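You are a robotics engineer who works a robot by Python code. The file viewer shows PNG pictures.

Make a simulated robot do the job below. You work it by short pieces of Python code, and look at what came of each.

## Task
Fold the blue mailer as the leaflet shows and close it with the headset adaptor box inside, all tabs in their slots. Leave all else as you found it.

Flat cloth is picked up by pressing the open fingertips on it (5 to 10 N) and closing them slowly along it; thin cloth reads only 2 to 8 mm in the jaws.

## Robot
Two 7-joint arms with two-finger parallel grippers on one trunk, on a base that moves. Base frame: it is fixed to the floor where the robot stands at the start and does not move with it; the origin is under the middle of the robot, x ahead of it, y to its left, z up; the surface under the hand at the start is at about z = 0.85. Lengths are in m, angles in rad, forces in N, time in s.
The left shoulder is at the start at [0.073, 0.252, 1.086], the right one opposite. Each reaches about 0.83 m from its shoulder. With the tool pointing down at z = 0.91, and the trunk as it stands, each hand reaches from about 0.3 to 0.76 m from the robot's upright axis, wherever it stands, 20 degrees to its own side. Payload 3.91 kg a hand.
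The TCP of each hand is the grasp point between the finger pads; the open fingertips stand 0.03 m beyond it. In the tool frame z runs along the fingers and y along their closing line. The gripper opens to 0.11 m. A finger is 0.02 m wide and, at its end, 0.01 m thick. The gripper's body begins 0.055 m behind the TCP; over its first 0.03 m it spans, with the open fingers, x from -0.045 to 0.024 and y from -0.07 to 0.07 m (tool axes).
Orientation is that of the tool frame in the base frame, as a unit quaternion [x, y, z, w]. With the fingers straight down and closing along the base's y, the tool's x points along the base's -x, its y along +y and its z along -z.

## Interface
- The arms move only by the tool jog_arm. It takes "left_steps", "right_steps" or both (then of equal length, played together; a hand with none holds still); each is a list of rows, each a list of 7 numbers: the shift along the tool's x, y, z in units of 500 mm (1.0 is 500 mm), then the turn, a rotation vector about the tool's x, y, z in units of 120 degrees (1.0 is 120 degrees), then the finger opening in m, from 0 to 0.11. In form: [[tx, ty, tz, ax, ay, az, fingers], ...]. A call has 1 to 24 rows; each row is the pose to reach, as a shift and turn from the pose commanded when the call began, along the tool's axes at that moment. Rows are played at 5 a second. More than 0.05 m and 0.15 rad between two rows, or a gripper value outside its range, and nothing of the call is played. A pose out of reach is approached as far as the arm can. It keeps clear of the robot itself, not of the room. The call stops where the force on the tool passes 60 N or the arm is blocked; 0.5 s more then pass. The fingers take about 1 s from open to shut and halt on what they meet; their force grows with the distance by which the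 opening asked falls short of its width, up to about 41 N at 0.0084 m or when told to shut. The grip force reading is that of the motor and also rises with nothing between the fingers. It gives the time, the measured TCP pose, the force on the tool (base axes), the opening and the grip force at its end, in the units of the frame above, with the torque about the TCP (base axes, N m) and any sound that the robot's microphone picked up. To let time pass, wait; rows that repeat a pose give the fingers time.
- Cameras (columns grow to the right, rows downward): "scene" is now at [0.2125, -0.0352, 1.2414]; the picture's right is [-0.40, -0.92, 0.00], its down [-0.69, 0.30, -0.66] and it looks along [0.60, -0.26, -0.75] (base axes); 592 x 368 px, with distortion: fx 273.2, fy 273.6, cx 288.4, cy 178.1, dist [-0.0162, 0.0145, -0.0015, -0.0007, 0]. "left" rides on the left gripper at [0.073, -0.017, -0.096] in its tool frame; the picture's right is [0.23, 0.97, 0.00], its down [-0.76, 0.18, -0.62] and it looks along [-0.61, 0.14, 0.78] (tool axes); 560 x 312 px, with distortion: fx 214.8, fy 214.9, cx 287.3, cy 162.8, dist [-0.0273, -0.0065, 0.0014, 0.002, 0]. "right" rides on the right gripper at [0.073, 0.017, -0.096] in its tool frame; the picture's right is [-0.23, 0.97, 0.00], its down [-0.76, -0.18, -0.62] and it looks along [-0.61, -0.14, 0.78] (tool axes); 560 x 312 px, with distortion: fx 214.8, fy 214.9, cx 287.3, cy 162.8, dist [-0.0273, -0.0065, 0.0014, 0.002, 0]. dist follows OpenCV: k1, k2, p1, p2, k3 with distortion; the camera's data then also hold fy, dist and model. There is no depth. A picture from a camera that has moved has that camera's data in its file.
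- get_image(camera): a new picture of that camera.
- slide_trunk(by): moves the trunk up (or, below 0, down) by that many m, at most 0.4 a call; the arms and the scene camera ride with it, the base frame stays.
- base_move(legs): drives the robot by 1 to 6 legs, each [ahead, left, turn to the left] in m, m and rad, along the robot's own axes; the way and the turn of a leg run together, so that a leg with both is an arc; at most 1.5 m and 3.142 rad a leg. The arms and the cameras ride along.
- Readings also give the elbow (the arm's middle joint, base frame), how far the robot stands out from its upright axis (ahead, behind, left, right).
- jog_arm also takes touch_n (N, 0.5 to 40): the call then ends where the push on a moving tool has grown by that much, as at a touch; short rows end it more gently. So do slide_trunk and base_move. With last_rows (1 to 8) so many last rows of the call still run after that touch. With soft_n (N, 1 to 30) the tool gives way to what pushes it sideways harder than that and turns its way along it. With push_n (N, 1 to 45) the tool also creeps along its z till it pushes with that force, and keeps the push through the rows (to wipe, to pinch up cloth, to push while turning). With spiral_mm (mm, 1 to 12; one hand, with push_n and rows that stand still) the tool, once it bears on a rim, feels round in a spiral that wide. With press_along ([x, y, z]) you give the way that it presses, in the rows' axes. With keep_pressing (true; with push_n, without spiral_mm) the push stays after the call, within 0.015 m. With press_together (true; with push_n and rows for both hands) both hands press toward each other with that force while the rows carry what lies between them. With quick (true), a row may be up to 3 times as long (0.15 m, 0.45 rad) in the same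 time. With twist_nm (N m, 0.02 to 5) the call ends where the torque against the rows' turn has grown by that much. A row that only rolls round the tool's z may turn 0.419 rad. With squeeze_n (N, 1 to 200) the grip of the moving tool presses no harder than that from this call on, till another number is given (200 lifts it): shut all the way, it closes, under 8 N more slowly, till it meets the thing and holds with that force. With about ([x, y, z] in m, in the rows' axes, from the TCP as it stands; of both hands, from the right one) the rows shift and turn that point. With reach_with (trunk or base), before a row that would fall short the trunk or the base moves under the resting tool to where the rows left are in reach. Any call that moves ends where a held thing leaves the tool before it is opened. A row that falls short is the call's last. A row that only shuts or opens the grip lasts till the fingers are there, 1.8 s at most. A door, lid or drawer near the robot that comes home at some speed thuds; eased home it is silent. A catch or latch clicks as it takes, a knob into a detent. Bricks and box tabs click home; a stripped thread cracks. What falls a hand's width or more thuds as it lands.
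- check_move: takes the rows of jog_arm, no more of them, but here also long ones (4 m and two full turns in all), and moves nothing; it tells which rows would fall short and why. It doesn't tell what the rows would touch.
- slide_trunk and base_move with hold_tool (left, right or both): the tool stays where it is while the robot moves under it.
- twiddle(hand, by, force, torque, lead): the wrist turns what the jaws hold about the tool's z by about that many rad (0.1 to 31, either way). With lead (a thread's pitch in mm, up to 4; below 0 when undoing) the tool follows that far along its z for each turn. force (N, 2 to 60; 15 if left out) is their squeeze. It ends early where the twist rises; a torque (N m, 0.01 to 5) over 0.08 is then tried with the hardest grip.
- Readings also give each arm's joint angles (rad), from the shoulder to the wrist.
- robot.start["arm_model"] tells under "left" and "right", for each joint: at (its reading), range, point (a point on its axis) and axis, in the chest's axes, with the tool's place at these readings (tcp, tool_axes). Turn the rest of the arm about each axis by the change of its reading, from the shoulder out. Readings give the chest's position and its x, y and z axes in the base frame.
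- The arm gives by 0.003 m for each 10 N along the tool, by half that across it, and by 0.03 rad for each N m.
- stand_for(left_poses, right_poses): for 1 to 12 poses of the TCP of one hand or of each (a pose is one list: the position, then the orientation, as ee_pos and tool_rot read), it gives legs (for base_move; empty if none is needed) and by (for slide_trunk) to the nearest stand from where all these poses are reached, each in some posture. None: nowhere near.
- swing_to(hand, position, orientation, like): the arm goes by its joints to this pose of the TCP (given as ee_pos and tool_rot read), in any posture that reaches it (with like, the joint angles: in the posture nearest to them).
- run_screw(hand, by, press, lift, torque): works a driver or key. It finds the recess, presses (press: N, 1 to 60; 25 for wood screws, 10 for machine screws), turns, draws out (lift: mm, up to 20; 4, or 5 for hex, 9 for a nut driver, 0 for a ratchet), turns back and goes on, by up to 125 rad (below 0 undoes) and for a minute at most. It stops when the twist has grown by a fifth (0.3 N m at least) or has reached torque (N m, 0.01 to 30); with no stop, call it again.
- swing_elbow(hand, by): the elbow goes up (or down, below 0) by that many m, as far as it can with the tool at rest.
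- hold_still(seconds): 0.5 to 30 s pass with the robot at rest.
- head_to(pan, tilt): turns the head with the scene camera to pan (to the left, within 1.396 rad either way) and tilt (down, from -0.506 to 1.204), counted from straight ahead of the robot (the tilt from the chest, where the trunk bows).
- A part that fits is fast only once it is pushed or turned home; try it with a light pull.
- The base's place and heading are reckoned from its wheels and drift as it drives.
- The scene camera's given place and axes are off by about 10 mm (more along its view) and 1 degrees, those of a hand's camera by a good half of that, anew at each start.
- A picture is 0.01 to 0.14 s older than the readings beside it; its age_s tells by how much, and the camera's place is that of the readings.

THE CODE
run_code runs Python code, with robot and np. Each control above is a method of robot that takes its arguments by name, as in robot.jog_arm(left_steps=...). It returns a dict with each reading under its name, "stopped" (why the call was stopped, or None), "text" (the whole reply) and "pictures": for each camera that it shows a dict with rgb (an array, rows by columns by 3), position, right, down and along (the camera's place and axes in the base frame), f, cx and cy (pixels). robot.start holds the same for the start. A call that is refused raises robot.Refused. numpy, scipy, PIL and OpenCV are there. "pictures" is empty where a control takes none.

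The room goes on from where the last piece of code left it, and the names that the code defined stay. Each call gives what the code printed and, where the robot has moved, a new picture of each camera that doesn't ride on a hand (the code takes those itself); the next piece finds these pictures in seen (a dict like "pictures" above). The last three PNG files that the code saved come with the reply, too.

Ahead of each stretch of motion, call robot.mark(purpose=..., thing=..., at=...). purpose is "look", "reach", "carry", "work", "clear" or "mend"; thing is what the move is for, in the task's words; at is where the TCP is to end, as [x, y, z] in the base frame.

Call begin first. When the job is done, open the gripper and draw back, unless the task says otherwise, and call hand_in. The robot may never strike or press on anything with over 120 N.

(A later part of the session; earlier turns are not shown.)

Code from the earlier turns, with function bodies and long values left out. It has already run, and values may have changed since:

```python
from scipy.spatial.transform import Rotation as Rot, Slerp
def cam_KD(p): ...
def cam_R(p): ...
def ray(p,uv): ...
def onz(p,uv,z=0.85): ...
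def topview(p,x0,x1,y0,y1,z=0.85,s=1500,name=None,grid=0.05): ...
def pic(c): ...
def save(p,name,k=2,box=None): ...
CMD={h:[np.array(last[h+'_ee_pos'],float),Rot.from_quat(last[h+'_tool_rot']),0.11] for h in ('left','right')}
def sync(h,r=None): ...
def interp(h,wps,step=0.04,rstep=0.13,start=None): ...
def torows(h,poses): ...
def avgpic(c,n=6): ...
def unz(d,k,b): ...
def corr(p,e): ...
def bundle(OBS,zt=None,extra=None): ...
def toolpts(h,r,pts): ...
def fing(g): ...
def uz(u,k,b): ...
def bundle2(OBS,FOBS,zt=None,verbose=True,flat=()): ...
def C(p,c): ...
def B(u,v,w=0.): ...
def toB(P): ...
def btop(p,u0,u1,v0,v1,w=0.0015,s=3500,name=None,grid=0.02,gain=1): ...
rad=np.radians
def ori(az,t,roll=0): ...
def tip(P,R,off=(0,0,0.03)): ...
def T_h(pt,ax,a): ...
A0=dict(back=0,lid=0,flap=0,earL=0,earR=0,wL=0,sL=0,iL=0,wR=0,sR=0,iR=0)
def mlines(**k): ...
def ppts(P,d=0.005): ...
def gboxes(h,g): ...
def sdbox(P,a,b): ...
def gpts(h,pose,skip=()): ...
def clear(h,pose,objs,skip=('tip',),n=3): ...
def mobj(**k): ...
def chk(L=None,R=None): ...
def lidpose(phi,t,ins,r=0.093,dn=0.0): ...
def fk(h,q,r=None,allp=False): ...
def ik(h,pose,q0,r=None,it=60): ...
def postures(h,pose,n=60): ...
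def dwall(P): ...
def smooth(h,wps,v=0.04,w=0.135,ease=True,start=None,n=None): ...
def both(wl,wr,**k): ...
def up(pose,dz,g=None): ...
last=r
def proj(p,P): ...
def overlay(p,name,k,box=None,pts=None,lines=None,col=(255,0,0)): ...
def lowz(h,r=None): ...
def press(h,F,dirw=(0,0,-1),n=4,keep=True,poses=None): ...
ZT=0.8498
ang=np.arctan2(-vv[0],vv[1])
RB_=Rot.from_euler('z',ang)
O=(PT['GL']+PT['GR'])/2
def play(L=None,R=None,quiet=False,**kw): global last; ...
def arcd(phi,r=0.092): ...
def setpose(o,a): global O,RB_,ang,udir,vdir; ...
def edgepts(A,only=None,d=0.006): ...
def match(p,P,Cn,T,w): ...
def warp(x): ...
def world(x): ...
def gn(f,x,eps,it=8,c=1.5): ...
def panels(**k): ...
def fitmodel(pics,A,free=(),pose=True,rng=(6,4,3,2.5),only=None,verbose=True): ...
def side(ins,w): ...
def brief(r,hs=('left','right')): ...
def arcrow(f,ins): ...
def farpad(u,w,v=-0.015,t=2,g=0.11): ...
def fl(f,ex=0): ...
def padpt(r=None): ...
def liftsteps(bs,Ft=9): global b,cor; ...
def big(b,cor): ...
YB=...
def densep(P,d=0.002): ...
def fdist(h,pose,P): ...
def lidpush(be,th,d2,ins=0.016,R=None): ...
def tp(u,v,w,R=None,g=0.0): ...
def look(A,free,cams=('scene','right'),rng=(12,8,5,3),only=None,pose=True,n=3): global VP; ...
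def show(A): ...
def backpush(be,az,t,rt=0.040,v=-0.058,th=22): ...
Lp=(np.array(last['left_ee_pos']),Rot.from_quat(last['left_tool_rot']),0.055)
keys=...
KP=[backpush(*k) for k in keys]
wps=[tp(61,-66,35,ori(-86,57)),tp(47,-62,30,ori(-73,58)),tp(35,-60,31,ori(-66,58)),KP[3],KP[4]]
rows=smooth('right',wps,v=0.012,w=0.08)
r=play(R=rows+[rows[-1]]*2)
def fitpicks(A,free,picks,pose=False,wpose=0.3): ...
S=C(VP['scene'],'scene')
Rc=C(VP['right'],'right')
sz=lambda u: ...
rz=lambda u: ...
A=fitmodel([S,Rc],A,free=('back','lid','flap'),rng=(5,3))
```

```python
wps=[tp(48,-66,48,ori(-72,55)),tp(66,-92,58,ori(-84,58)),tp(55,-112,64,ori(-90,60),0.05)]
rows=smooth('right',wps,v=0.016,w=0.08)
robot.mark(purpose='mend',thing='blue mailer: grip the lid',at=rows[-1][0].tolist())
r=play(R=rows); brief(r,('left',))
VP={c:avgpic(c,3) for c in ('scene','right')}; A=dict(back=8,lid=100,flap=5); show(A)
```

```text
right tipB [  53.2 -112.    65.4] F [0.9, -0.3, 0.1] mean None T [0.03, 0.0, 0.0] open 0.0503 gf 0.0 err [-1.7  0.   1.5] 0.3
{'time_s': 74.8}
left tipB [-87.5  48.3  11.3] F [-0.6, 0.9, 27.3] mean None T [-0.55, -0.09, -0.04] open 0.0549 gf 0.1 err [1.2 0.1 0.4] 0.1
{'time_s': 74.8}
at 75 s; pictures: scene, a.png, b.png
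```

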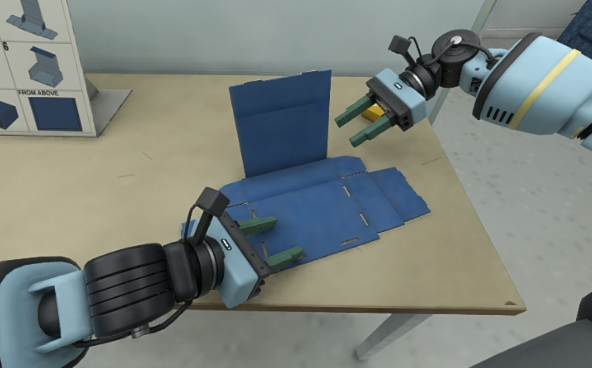

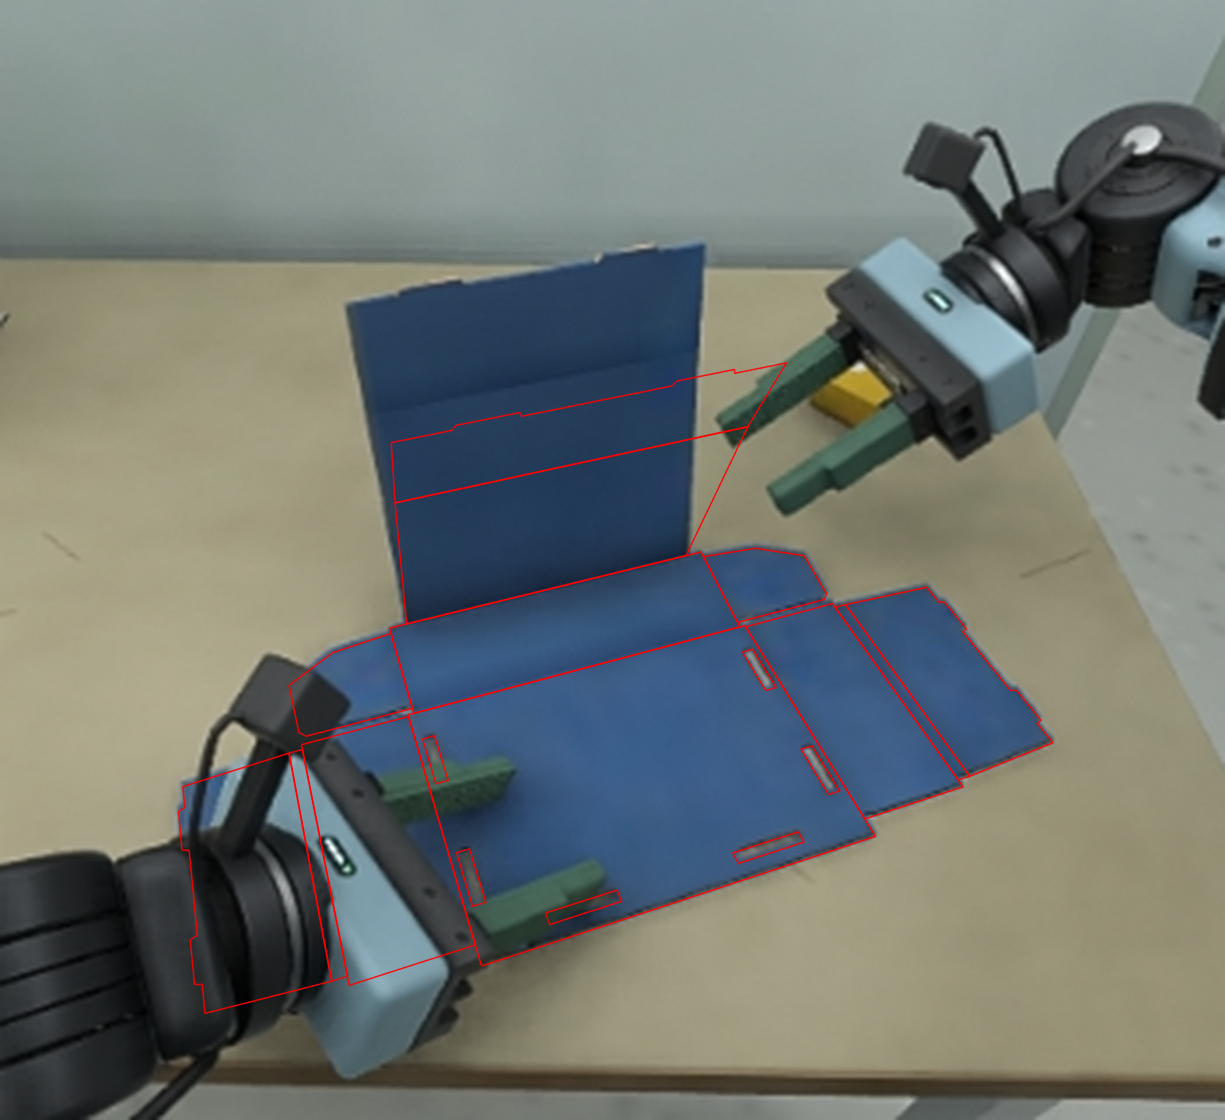

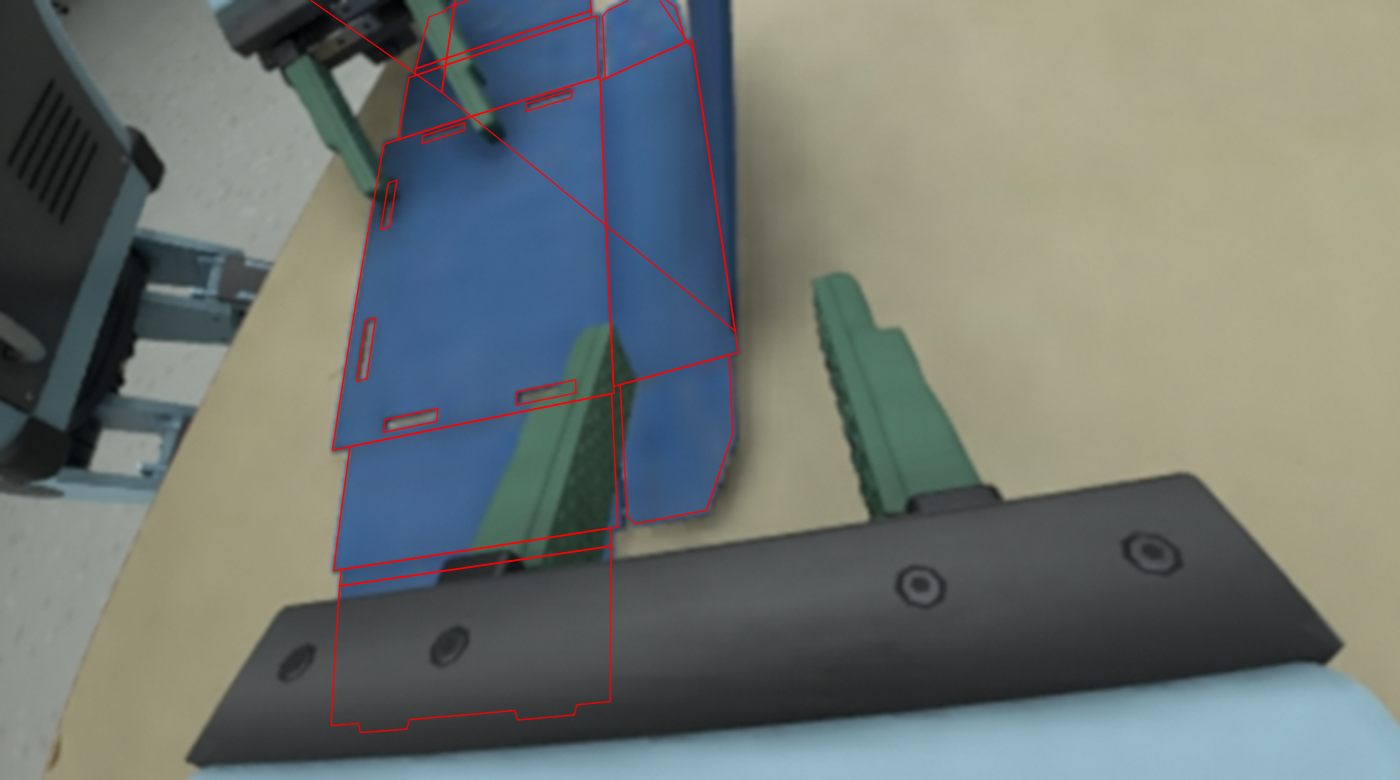

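```python
A=fitmodel([C(VP['scene'],'scene'),C(VP['right'],'right')],dict(back=8,lid=75,flap=3),free=('back','lid','flap'),rng=(8,5,3)); show(A)
def pinch(be,a,g=0.0,d=0.024,v=-0.041,t=60):
    er=np.array([np.cos(rad(a)),0,np.sin(rad(a))]); vh=np.array([0,1.,0])
    z=vh*np.sin(rad(t))-er*np.cos(rad(t)); x=vh*np.cos(rad(t))+er*np.sin(rad(t))
    R=RB_*Rot.from_matrix(np.c_[x,np.cross(z,x),z])
    c=np.array([-0.001+0.0535*np.cos(rad(be)),v,0.001+0.0535*np.sin(rad(be))])+d*er
    return (tip(B(*c),R),R,g)
PATH=[(A['back'],A['back']+A['lid']),(30,88),(60,88),(90,85),(105,86),(120,94),(140,108),(155,120)]
Lp=(np.array(last['left_ee_pos']),Rot.from_quat(last['left_tool_rot']),0.055)
for be,a in PATH:
    p=pinch(be,a,0.003); ob=mobj(back=be,lid=a-be,flap=3)
    print(round(be),round(a),clear('right',p,{**ob,'Y':YB},skip=('tip','fin'),n=3),round(fdist('right',p,np.concatenate([ob['earR'],ob['back'],ob['base']]))*1000),'L',clear('left',Lp,{k:ob[k] for k in('back','lid','flap','earL')},skip=(),n=1))
chk(R=[pinch(*k) for k in PATH])
```

```text
fit d(mm,mm,deg) [ 0.68 -0.95  0.02] {'back': 7.3, 'lid': 73.2, 'flap': 1.6} n [170, 87] rms 0.87 O [ 0.5089 -0.1421  0.8498] 0.3
7 80 [(3, 'cam', 'flap'), (21, 'body', 'lid'), (23, 'any', 'table')] 15 L [(14, 'any', 'table')]
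30 88 [(3, 'cam', 'flap'), (21, 'body', 'lid'), (27, 'cam', 'lid')] 15 L [(14, 'any', 'table')]
60 88 [(3, 'cam', 'flap'), (21, 'body', 'lid'), (27, 'cam', 'lid')] 15 L [(14, 'any', 'table')]
90 85 [(3, 'cam', 'flap'), (21, 'body', 'lid'), (27, 'cam', 'lid')] 15 L [(14, 'any', 'table')]
105 86 [(3, 'cam', 'flap'), (21, 'body', 'lid'), (27, 'cam', 'lid')] 15 L [(14, 'any', 'table')]
120 94 [(3, 'cam', 'flap'), (21, 'body', 'lid'), (27, 'cam', 'lid')] 15 L [(14, 'any', 'table')]
140 108 [(3, 'cam', 'flap'), (21, 'body', 'lid'), (27, 'cam', 'lid')] 15 L [(10, 'fin-', 'back')]
155 120 [(3, 'cam', 'flap'), (11, 'any', 'table'), (11, 'body', 'wR')] 15 L [(-1, 'fin-', 'lid')]
every row is in reach
at 75 s; pictures: scene, a.png, b.png
```

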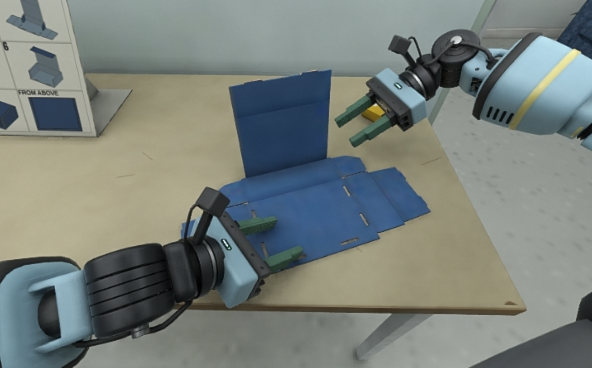

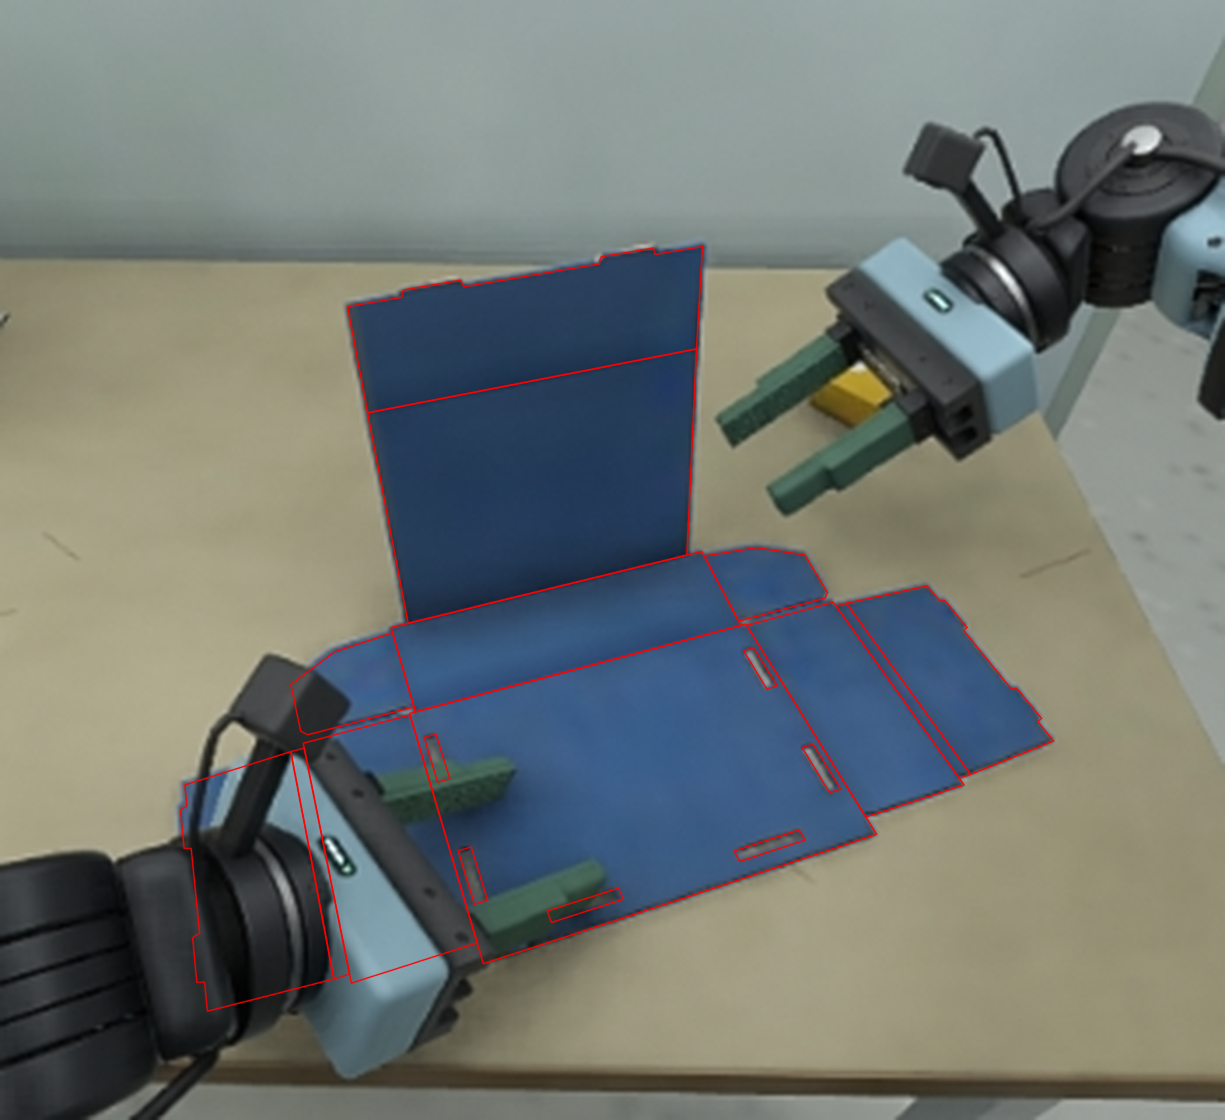

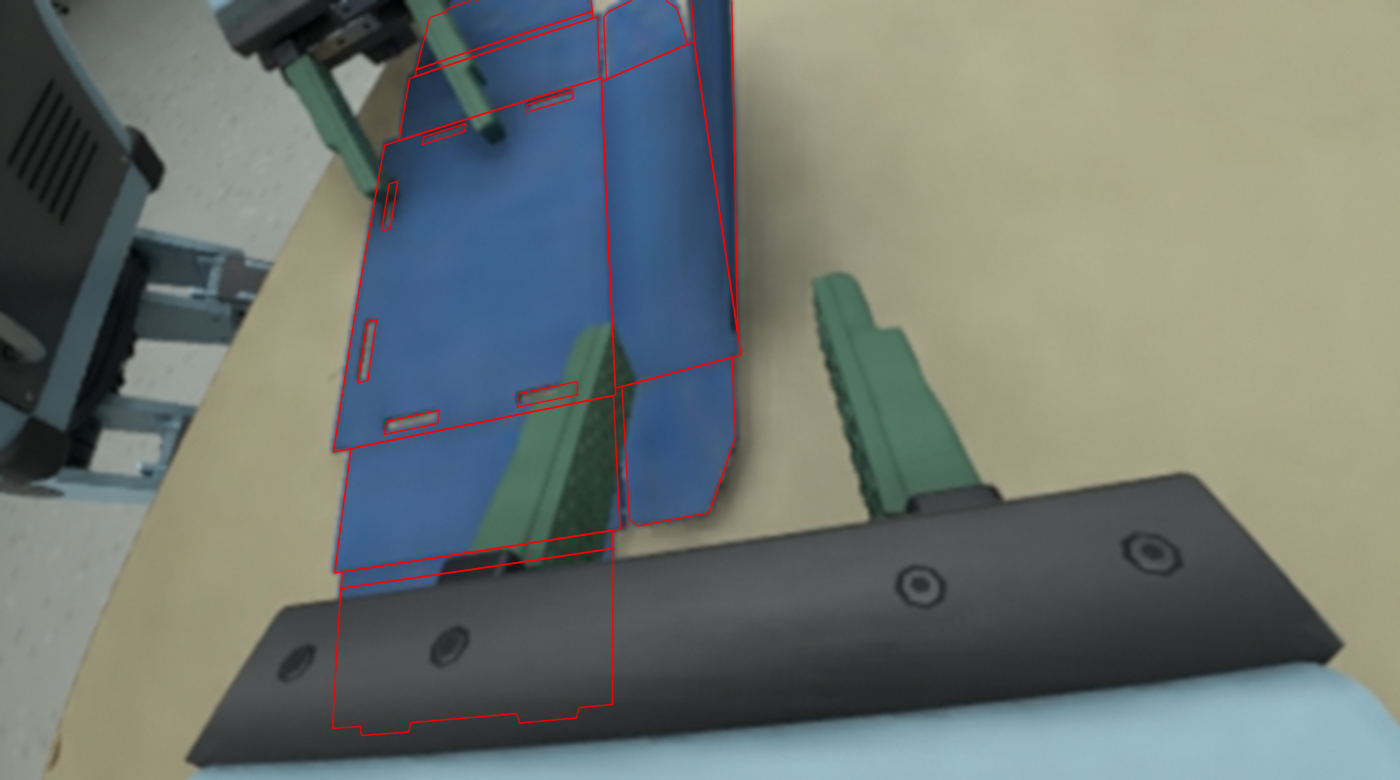

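```python
VPIN=-0.045
def pn(be,a,g=0.0,**k): return pinch(be,a,g,v=VPIN,**k)
G0=pn(*PATH[0],0.03)
robot.mark(purpose='reach',thing='blue mailer: grip the lid',at=G0[0].tolist())
r=play(R=smooth('right',[G0],v=0.025)+[(G0[0],G0[1],0.0)]*2)
def cpath(keys,n):
    keys=np.array(keys,float); bs=np.linspace(keys[0,0],keys[-1,0],n+1)[1:]
    return [pn(b,np.interp(b,keys[:,0],keys[:,1])) for b in bs]
rows=cpath([PATH[0],(30,88),(60,88)],8)
robot.mark(purpose='work',thing='blue mailer: raise back wall',at=rows[-1][0].tolist())
r=play(R=rows+[rows[-1]]*2); brief(r,('left',))
A=look(dict(back=60,lid=28,flap=2),('back','lid','flap'),rng=(8,5,3))
```

```text
right tipB [ 56.1 -45.4  31.1] F [-0.7, -0.6, 0.7] mean [-2.03, 0.3, 0.32] T [-0.03, 0.11, -0.07] open 0.0021 gf 40.9 err [ 0.1 -0.3 -0.3] 0.4
{'time_s': 76.7}
right tipB [ 28.5 -46.   72.2] F [0.3, 0.0, -8.9] mean [0.79, 0.11, -8.9] T [-0.33, -0.1, -0.1] open 0.0021 gf 41.3 err [ 1.9 -0.9  1.1] 0.5
{'time_s': 79.4}
left tipB [-87.7  49.3  11.8] F [-0.1, 0.1, 29.0] mean [-0.55, -0.44, 28.55] T [-0.51, -0.38, 0.02] open 0.0548 gf 0.1 err [1.5 0.2 0.8] 0.5
{'time_s': 79.4}
fit d(mm,mm,deg) [-0.38  0.22  0.08] {'back': 58.2, 'lid': 29.5, 'flap': 1.0} n [156, 73] rms 1.01 O [ 0.5085 -0.1418  0.8498] 0.38
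at 79 s; pictures: scene, a.png, b.png
```

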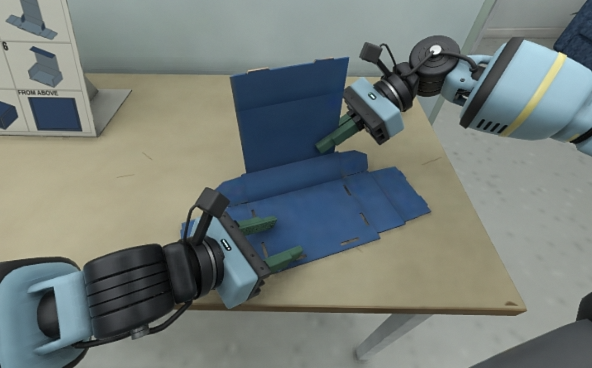

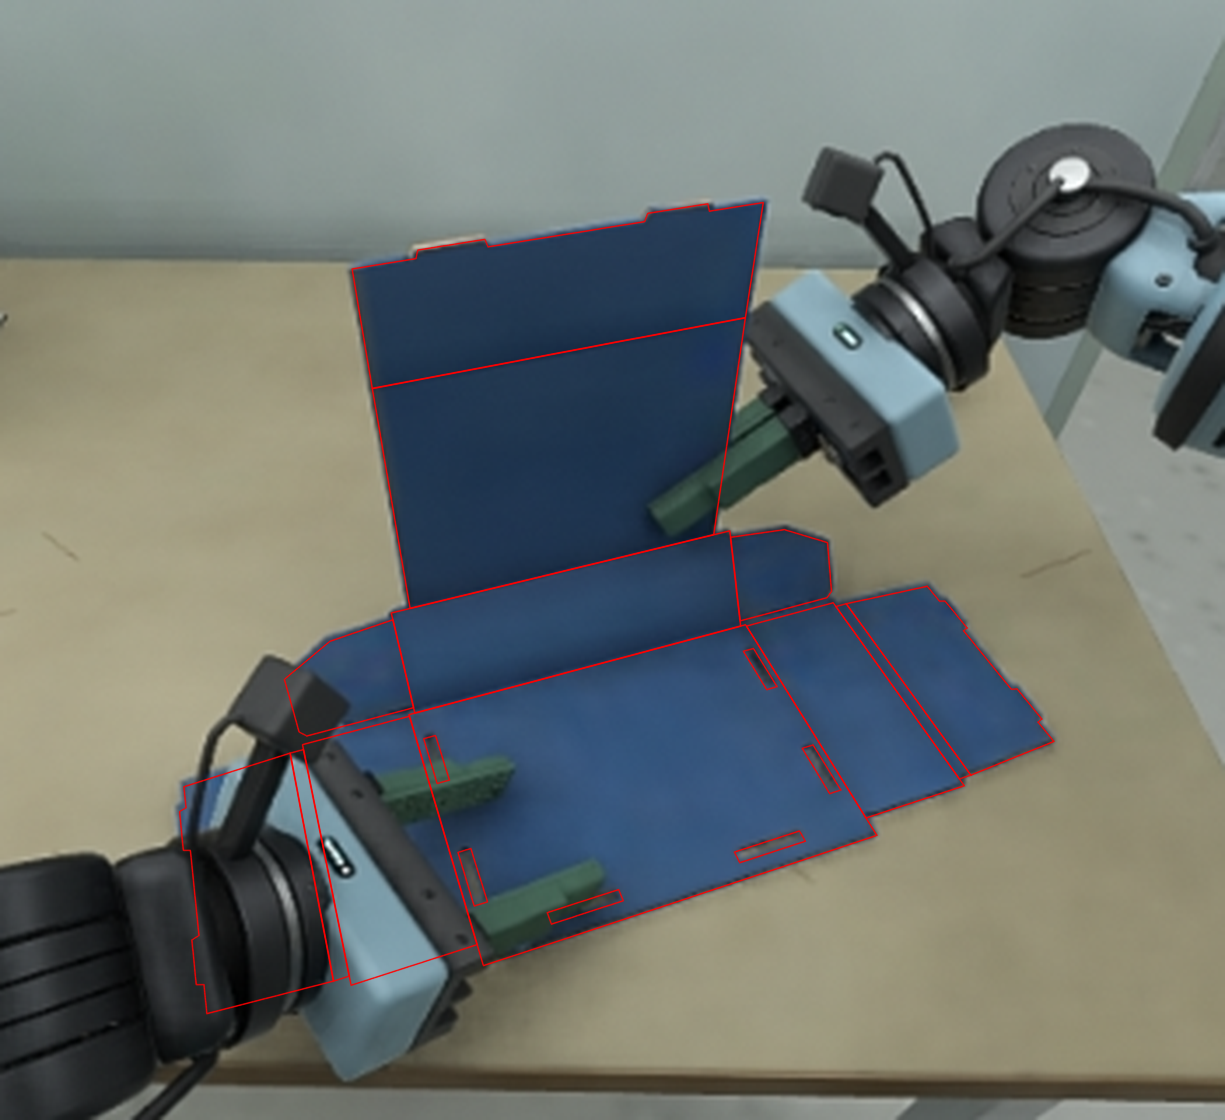

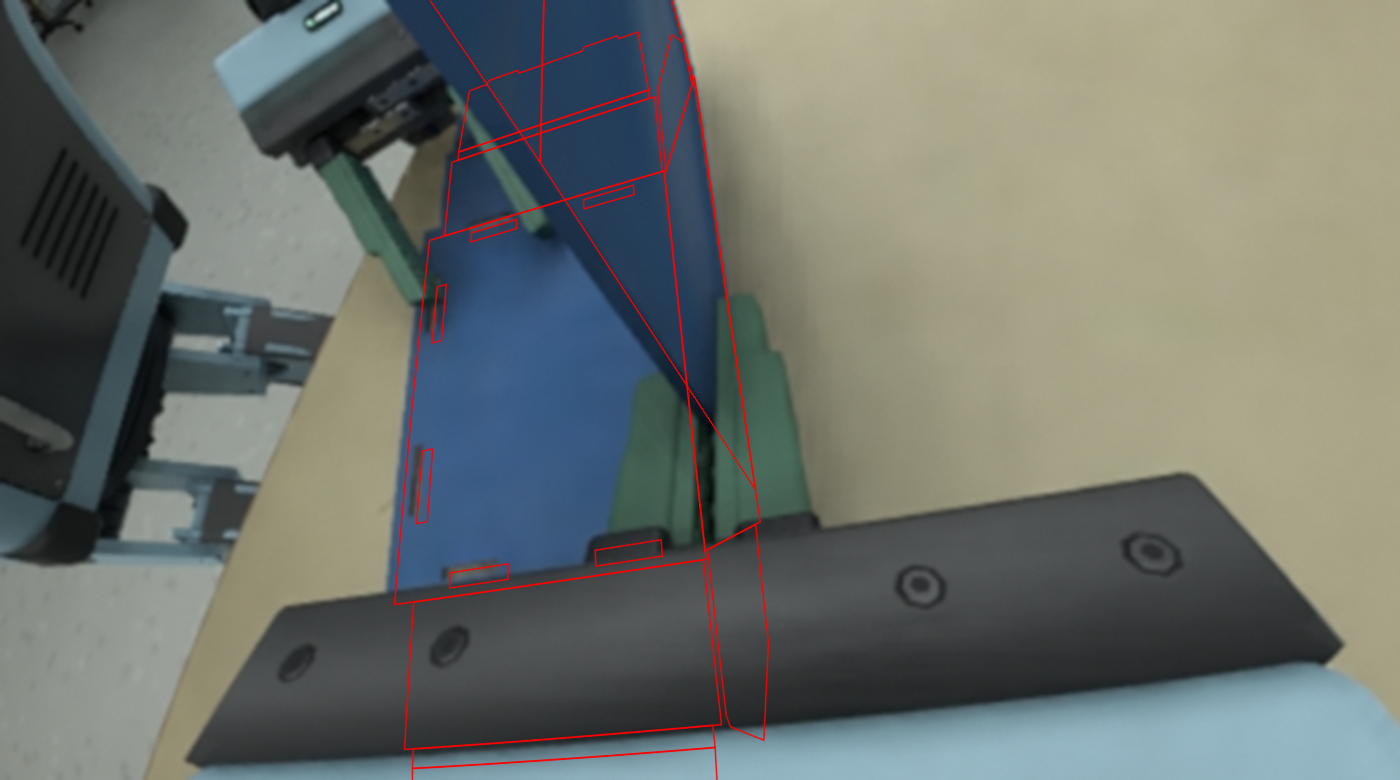

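```python
DP=0.021
def cpath(keys,n,d=None):
    keys=np.array(keys,float); bs=np.linspace(keys[0,0],keys[-1,0],n+1)[1:]
    return [pn(b,np.interp(b,keys[:,0],keys[:,1]),d=d or DP) for b in bs]
rows=cpath([(60,88),(90,86),(105,87),(118,93)],8)
robot.mark(purpose='work',thing='blue mailer: over-fold back wall',at=rows[-1][0].tolist())
r=play(R=rows+[rows[-1]]*2); brief(r,('left',))
A=look(dict(back=118,lid=-25,flap=2),('back','lid','flap'),rng=(8,5,3),cams=('scene','left'))
```

```text
right tipB [-23.7 -45.8  74.2] F [5.0, -2.5, 0.0] mean [4.54, -2.05, -0.08] T [-0.42, -0.25, -0.38] open 0.0018 gf 41.5 err [ 3.1 -0.7  5.1] 0.9
{'time_s': 81.5}
left tipB [-87.5  49.1  11.4] F [-1.2, 0.6, 27.9] mean [-0.15, -0.41, 27.79] T [-0.59, -0.15, -0.01] open 0.0551 gf 0.0 err [1.5 0.1 0.4] 0.4
{'time_s': 81.5}
fit d(mm,mm,deg) [ 0.26 -0.9  -0.72] {'back': 113.3, 'lid': -19.7, 'flap': 0.0} n [123, 50] rms 0.79 O [ 0.5088 -0.1427  0.8498] -0.34
at 82 s; pictures: scene, a.png, b.png
```

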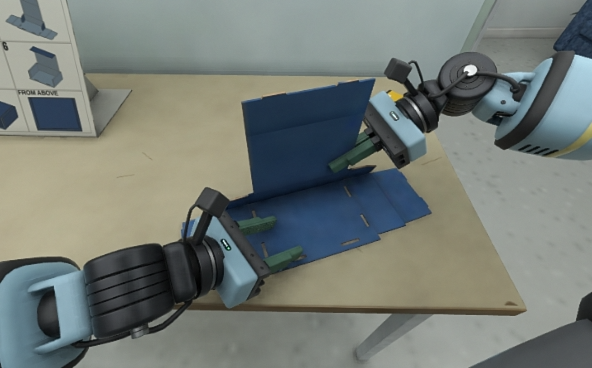

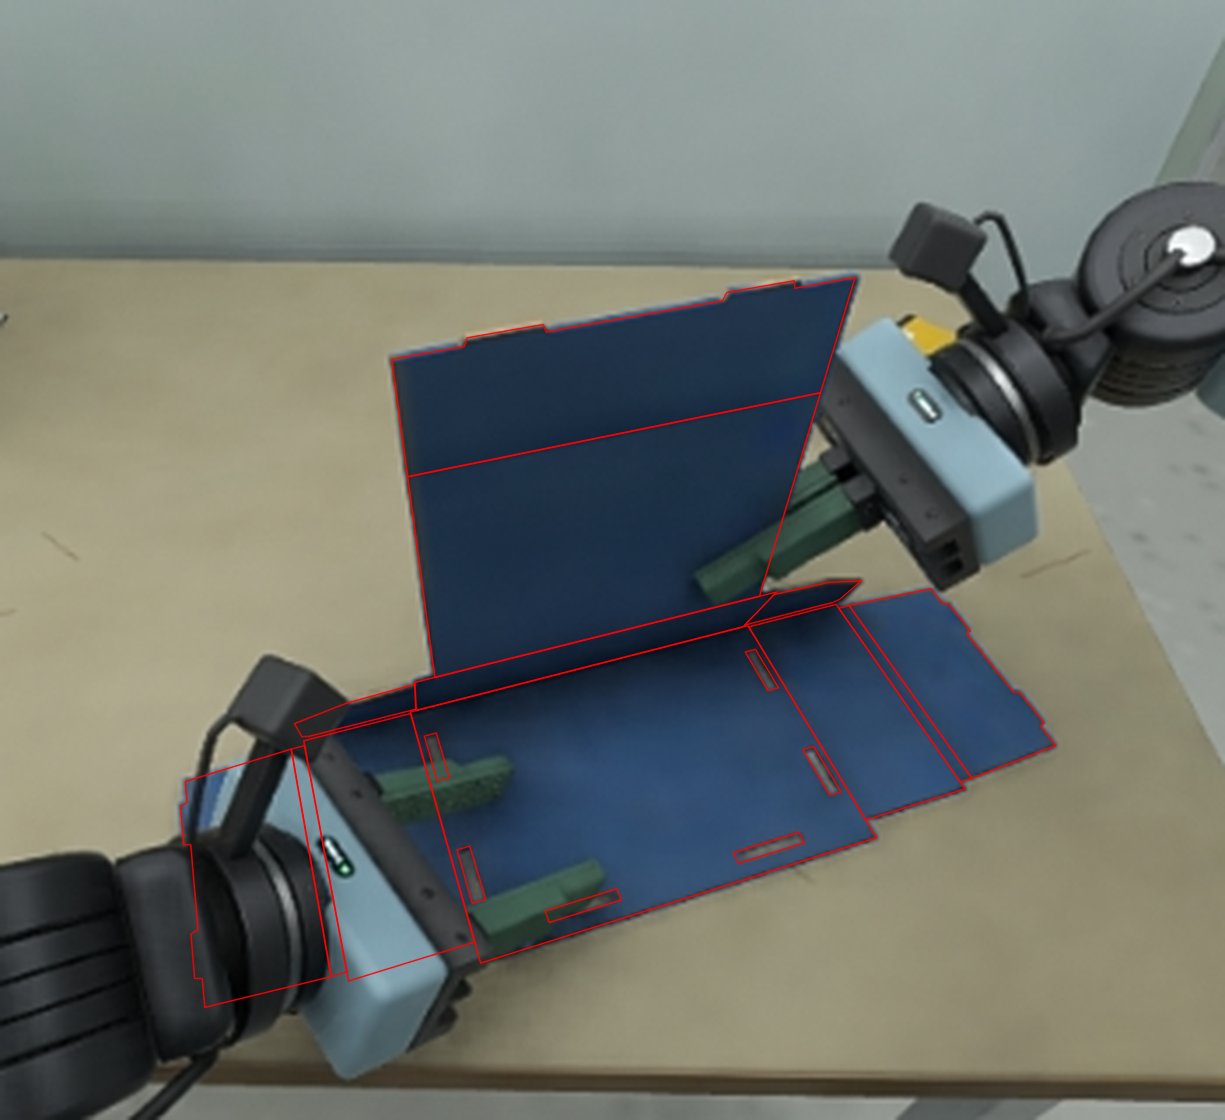

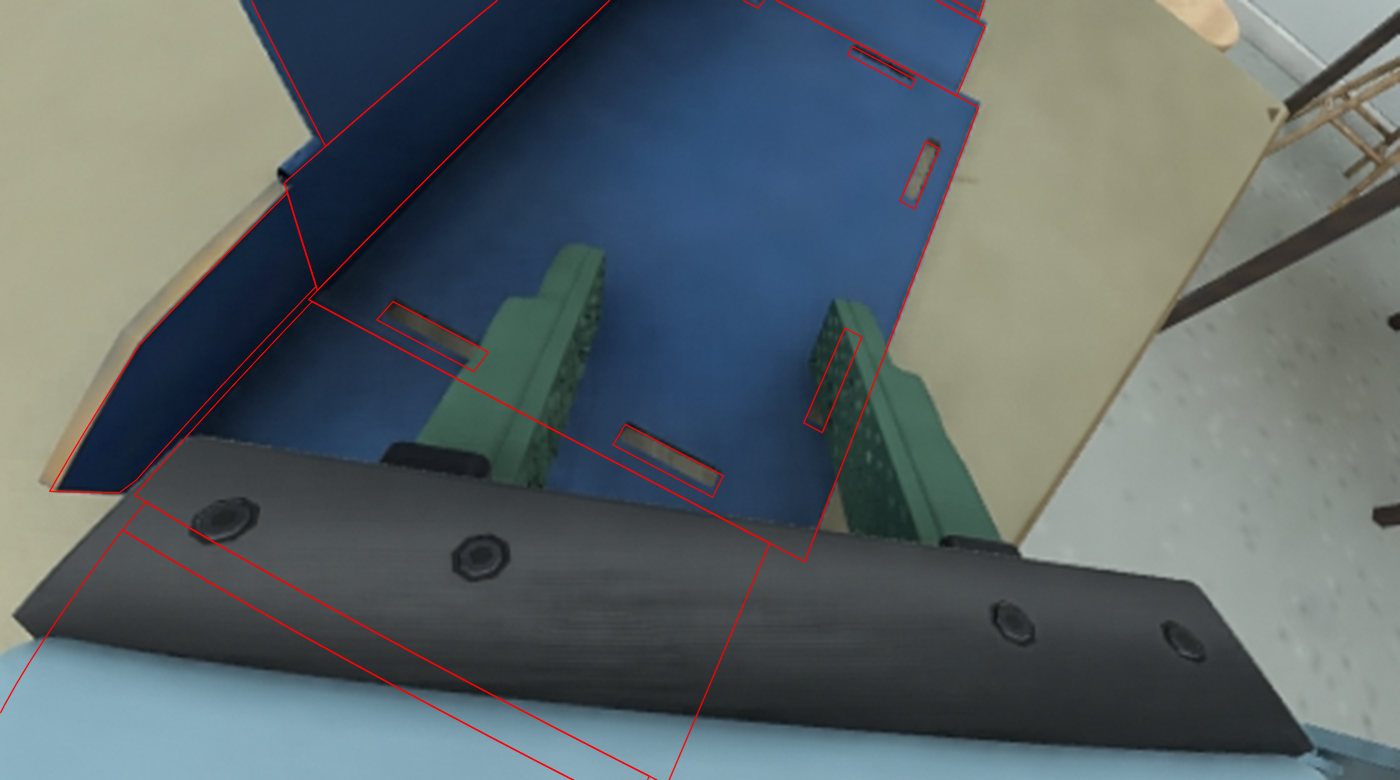

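```python
Lp=(np.array(last['left_ee_pos']),Rot.from_quat(last['left_tool_rot']),0.016)
for be,a in ((130,100),(140,108),(150,115),(158,120),(163,122)):
    ob={k:densep(v,0.003) for k,v in panels(back=be,lid=a-be).items() if k in('back','lid','flap','earL')}
    print(be,clear('left',Lp,ob,skip=(),n=4)[0:4], clear('right',pn(be,a,0.002,d=0.024),mobj(back=be,lid=a-be),skip=('tip','fin'),n=2))
```

```text
130 [(14, 'any', 'table'), (23, 'cam', 'flap'), (23, 'cam', 'lid'), (26, 'body', 'earL')] [(6, 'cam', 'flap'), (25, 'body', 'lid')]
140 [(14, 'any', 'table'), (14, 'cam', 'flap'), (18, 'cam', 'lid'), (24, 'body', 'earL')] [(6, 'cam', 'flap'), (25, 'body', 'lid')]
150 [(6, 'cam', 'flap'), (14, 'any', 'table'), (19, 'cam', 'lid'), (19, 'fin-', 'lid')] [(6, 'cam', 'flap'), (21, 'body', 'wR')]
158 [(11, 'fin-', 'lid'), (14, 'any', 'table'), (17, 'cam', 'flap'), (17, 'tip-', 'lid')] [(6, 'cam', 'flap'), (8, 'body', 'wR')]
163 [(7, 'fin-', 'lid'), (13, 'tip-', 'lid'), (14, 'any', 'table'), (18, 'tip-', 'back')] [(2, 'any', 'table'), (2, 'body', 'wR')]
at 82 s; pictures: none, as the robot has not moved
```

```python
c=CMD['left']
robot.mark(purpose='work',thing='blue mailer: hold floor panel down',at=list(last['left_ee_pos']))
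r=press('left',16,poses=[(c[0],c[1],0.016)]*2)
rows=cpath([(118,93),(140,106),(156,116)],6)
robot.mark(purpose='work',thing='blue mailer: over-fold back wall',at=rows[-1][0].tolist())
r=play(R=rows+[rows[-1]]*2); brief(r,('left',))
A=look(dict(back=152,lid=-36,flap=0),('back','lid'),rng=(8,5,3),cams=('scene','left'))
```

```text
left tipB [-88.   49.1  11.4] F [-1.2, -1.0, 15.7] mean [-0.22, -0.24, 17.06] T [-0.33, -0.13, -0.01] open 0.0164 gf 0.1 err [1.7 0.  0.8] 0.6
{'time_s': 82.5}
right tipB [-56.  -46.   54.2] F [1.5, -0.5, 16.1] mean [2.42, 0.34, 17.37] T [0.3, -0.41, 0.22] open 0.0018 gf 41.0 err [ 2.7 -1.  12.4] 1.2
{'time_s': 84.2}
left tipB [-89.5  50.3  11.7] F [0.9, 0.4, 15.3] mean [0.28, 0.31, 15.41] T [-0.3, -0.12, 0.0] open 0.0164 gf 0.0 err [-1.5  1.3  0.2] 0.1
{'time_s': 84.2}
fit d(mm,mm,deg) [0.02 0.02 0.1 ] {'back': 148.3, 'lid': -31.5} n [89, 86] rms 0.87 O [ 0.5088 -0.1427  0.8498] -0.24
at 85 s; pictures: scene, a.png, b.png
```

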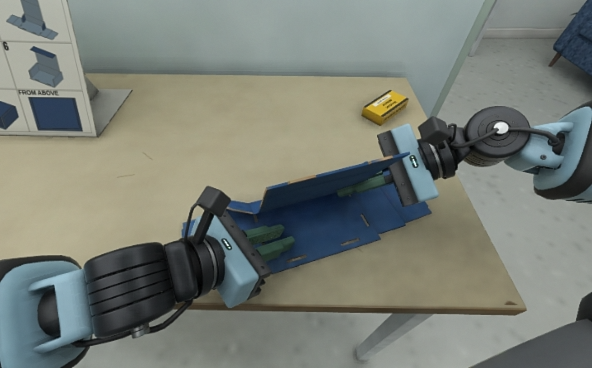

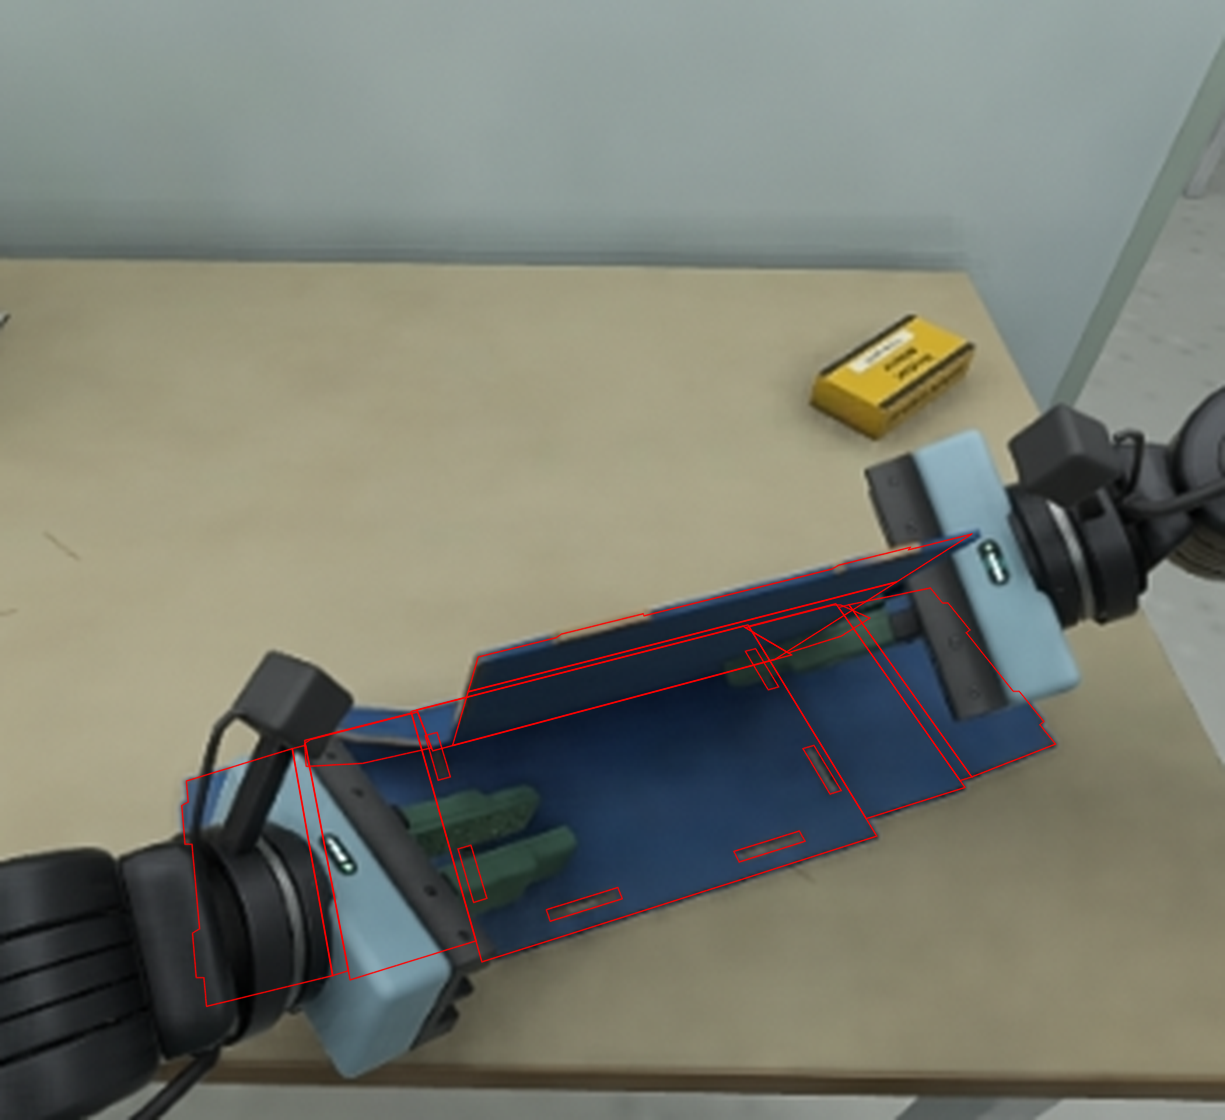

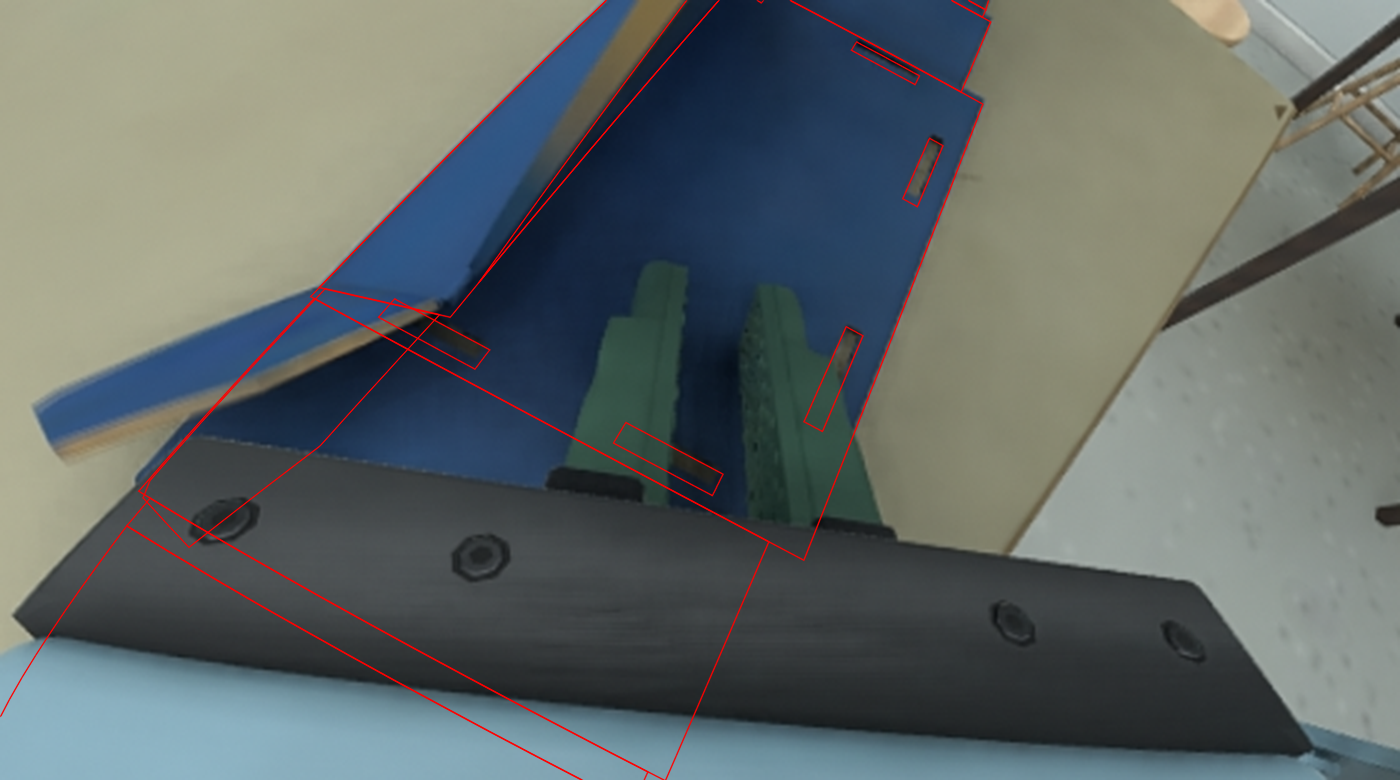

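```python
r=robot.hold_still(seconds=1.5); last=r; brief(r)
rows=cpath([(150,113),(140,106),(118,93),(100,88)][::-1],1)  # unused
rows=[pn(b,a,d=0.022) for b,a in ((148,112),(138,105),(127,98),(116,93),(106,90),(99,88),(95,87),(95,87),(95,87))]
robot.mark(purpose='work',thing='blue mailer: back wall upright',at=rows[-1][0].tolist())
r=play(R=rows); brief(r,('left',))
A=look(dict(back=93,lid=-6,flap=0),('back','lid','earL','earR'),rng=(8,5,3),cams=('scene','left'))
```

```text
left tipB [-89.4  50.3  11.5] F [0.5, -0.2, 15.5] mean [-0.06, -0.12, 15.4] T [-0.3, -0.12, -0.01] open 0.0164 gf 0.1 err [-1.4  1.1  0.2] 0.2
right tipB [-57.2 -46.4  52.5] F [-0.4, 2.6, 11.1] mean [0.36, 0.66, 11.61] T [-0.71, -0.22, -0.42] open 0.0018 gf 40.9 err [ 1.8 -1.6 10.7] 0.7
{'time_s': 87.0}
right tipB [ -4.4 -46.6  78.6] F [0.3, -0.8, -0.7] mean [0.59, -0.75, -0.67] T [-0.27, 0.02, -0.24] open 0.0021 gf 41.0 err [ 0.1 -1.7  2.2] 0.5
{'time_s': 88.8}
left tipB [-88.6  50.   11.5] F [-0.1, -0.6, 14.8] mean [0.17, 0.12, 15.0] T [-0.31, -0.1, 0.01] open 0.0164 gf 0.1 err [-0.6  0.8  0.2] 0.2
{'time_s': 88.8}
fit d(mm,mm,deg) [-0.72 -0.74 -0.18] {'back': 91.9, 'lid': -4.1, 'earL': -9.8, 'earR': -9.2} n [152, 55] rms 0.69 O [ 0.5081 -0.1435  0.8498] -0.42
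at 89 s; pictures: scene, a.png, b.png
```

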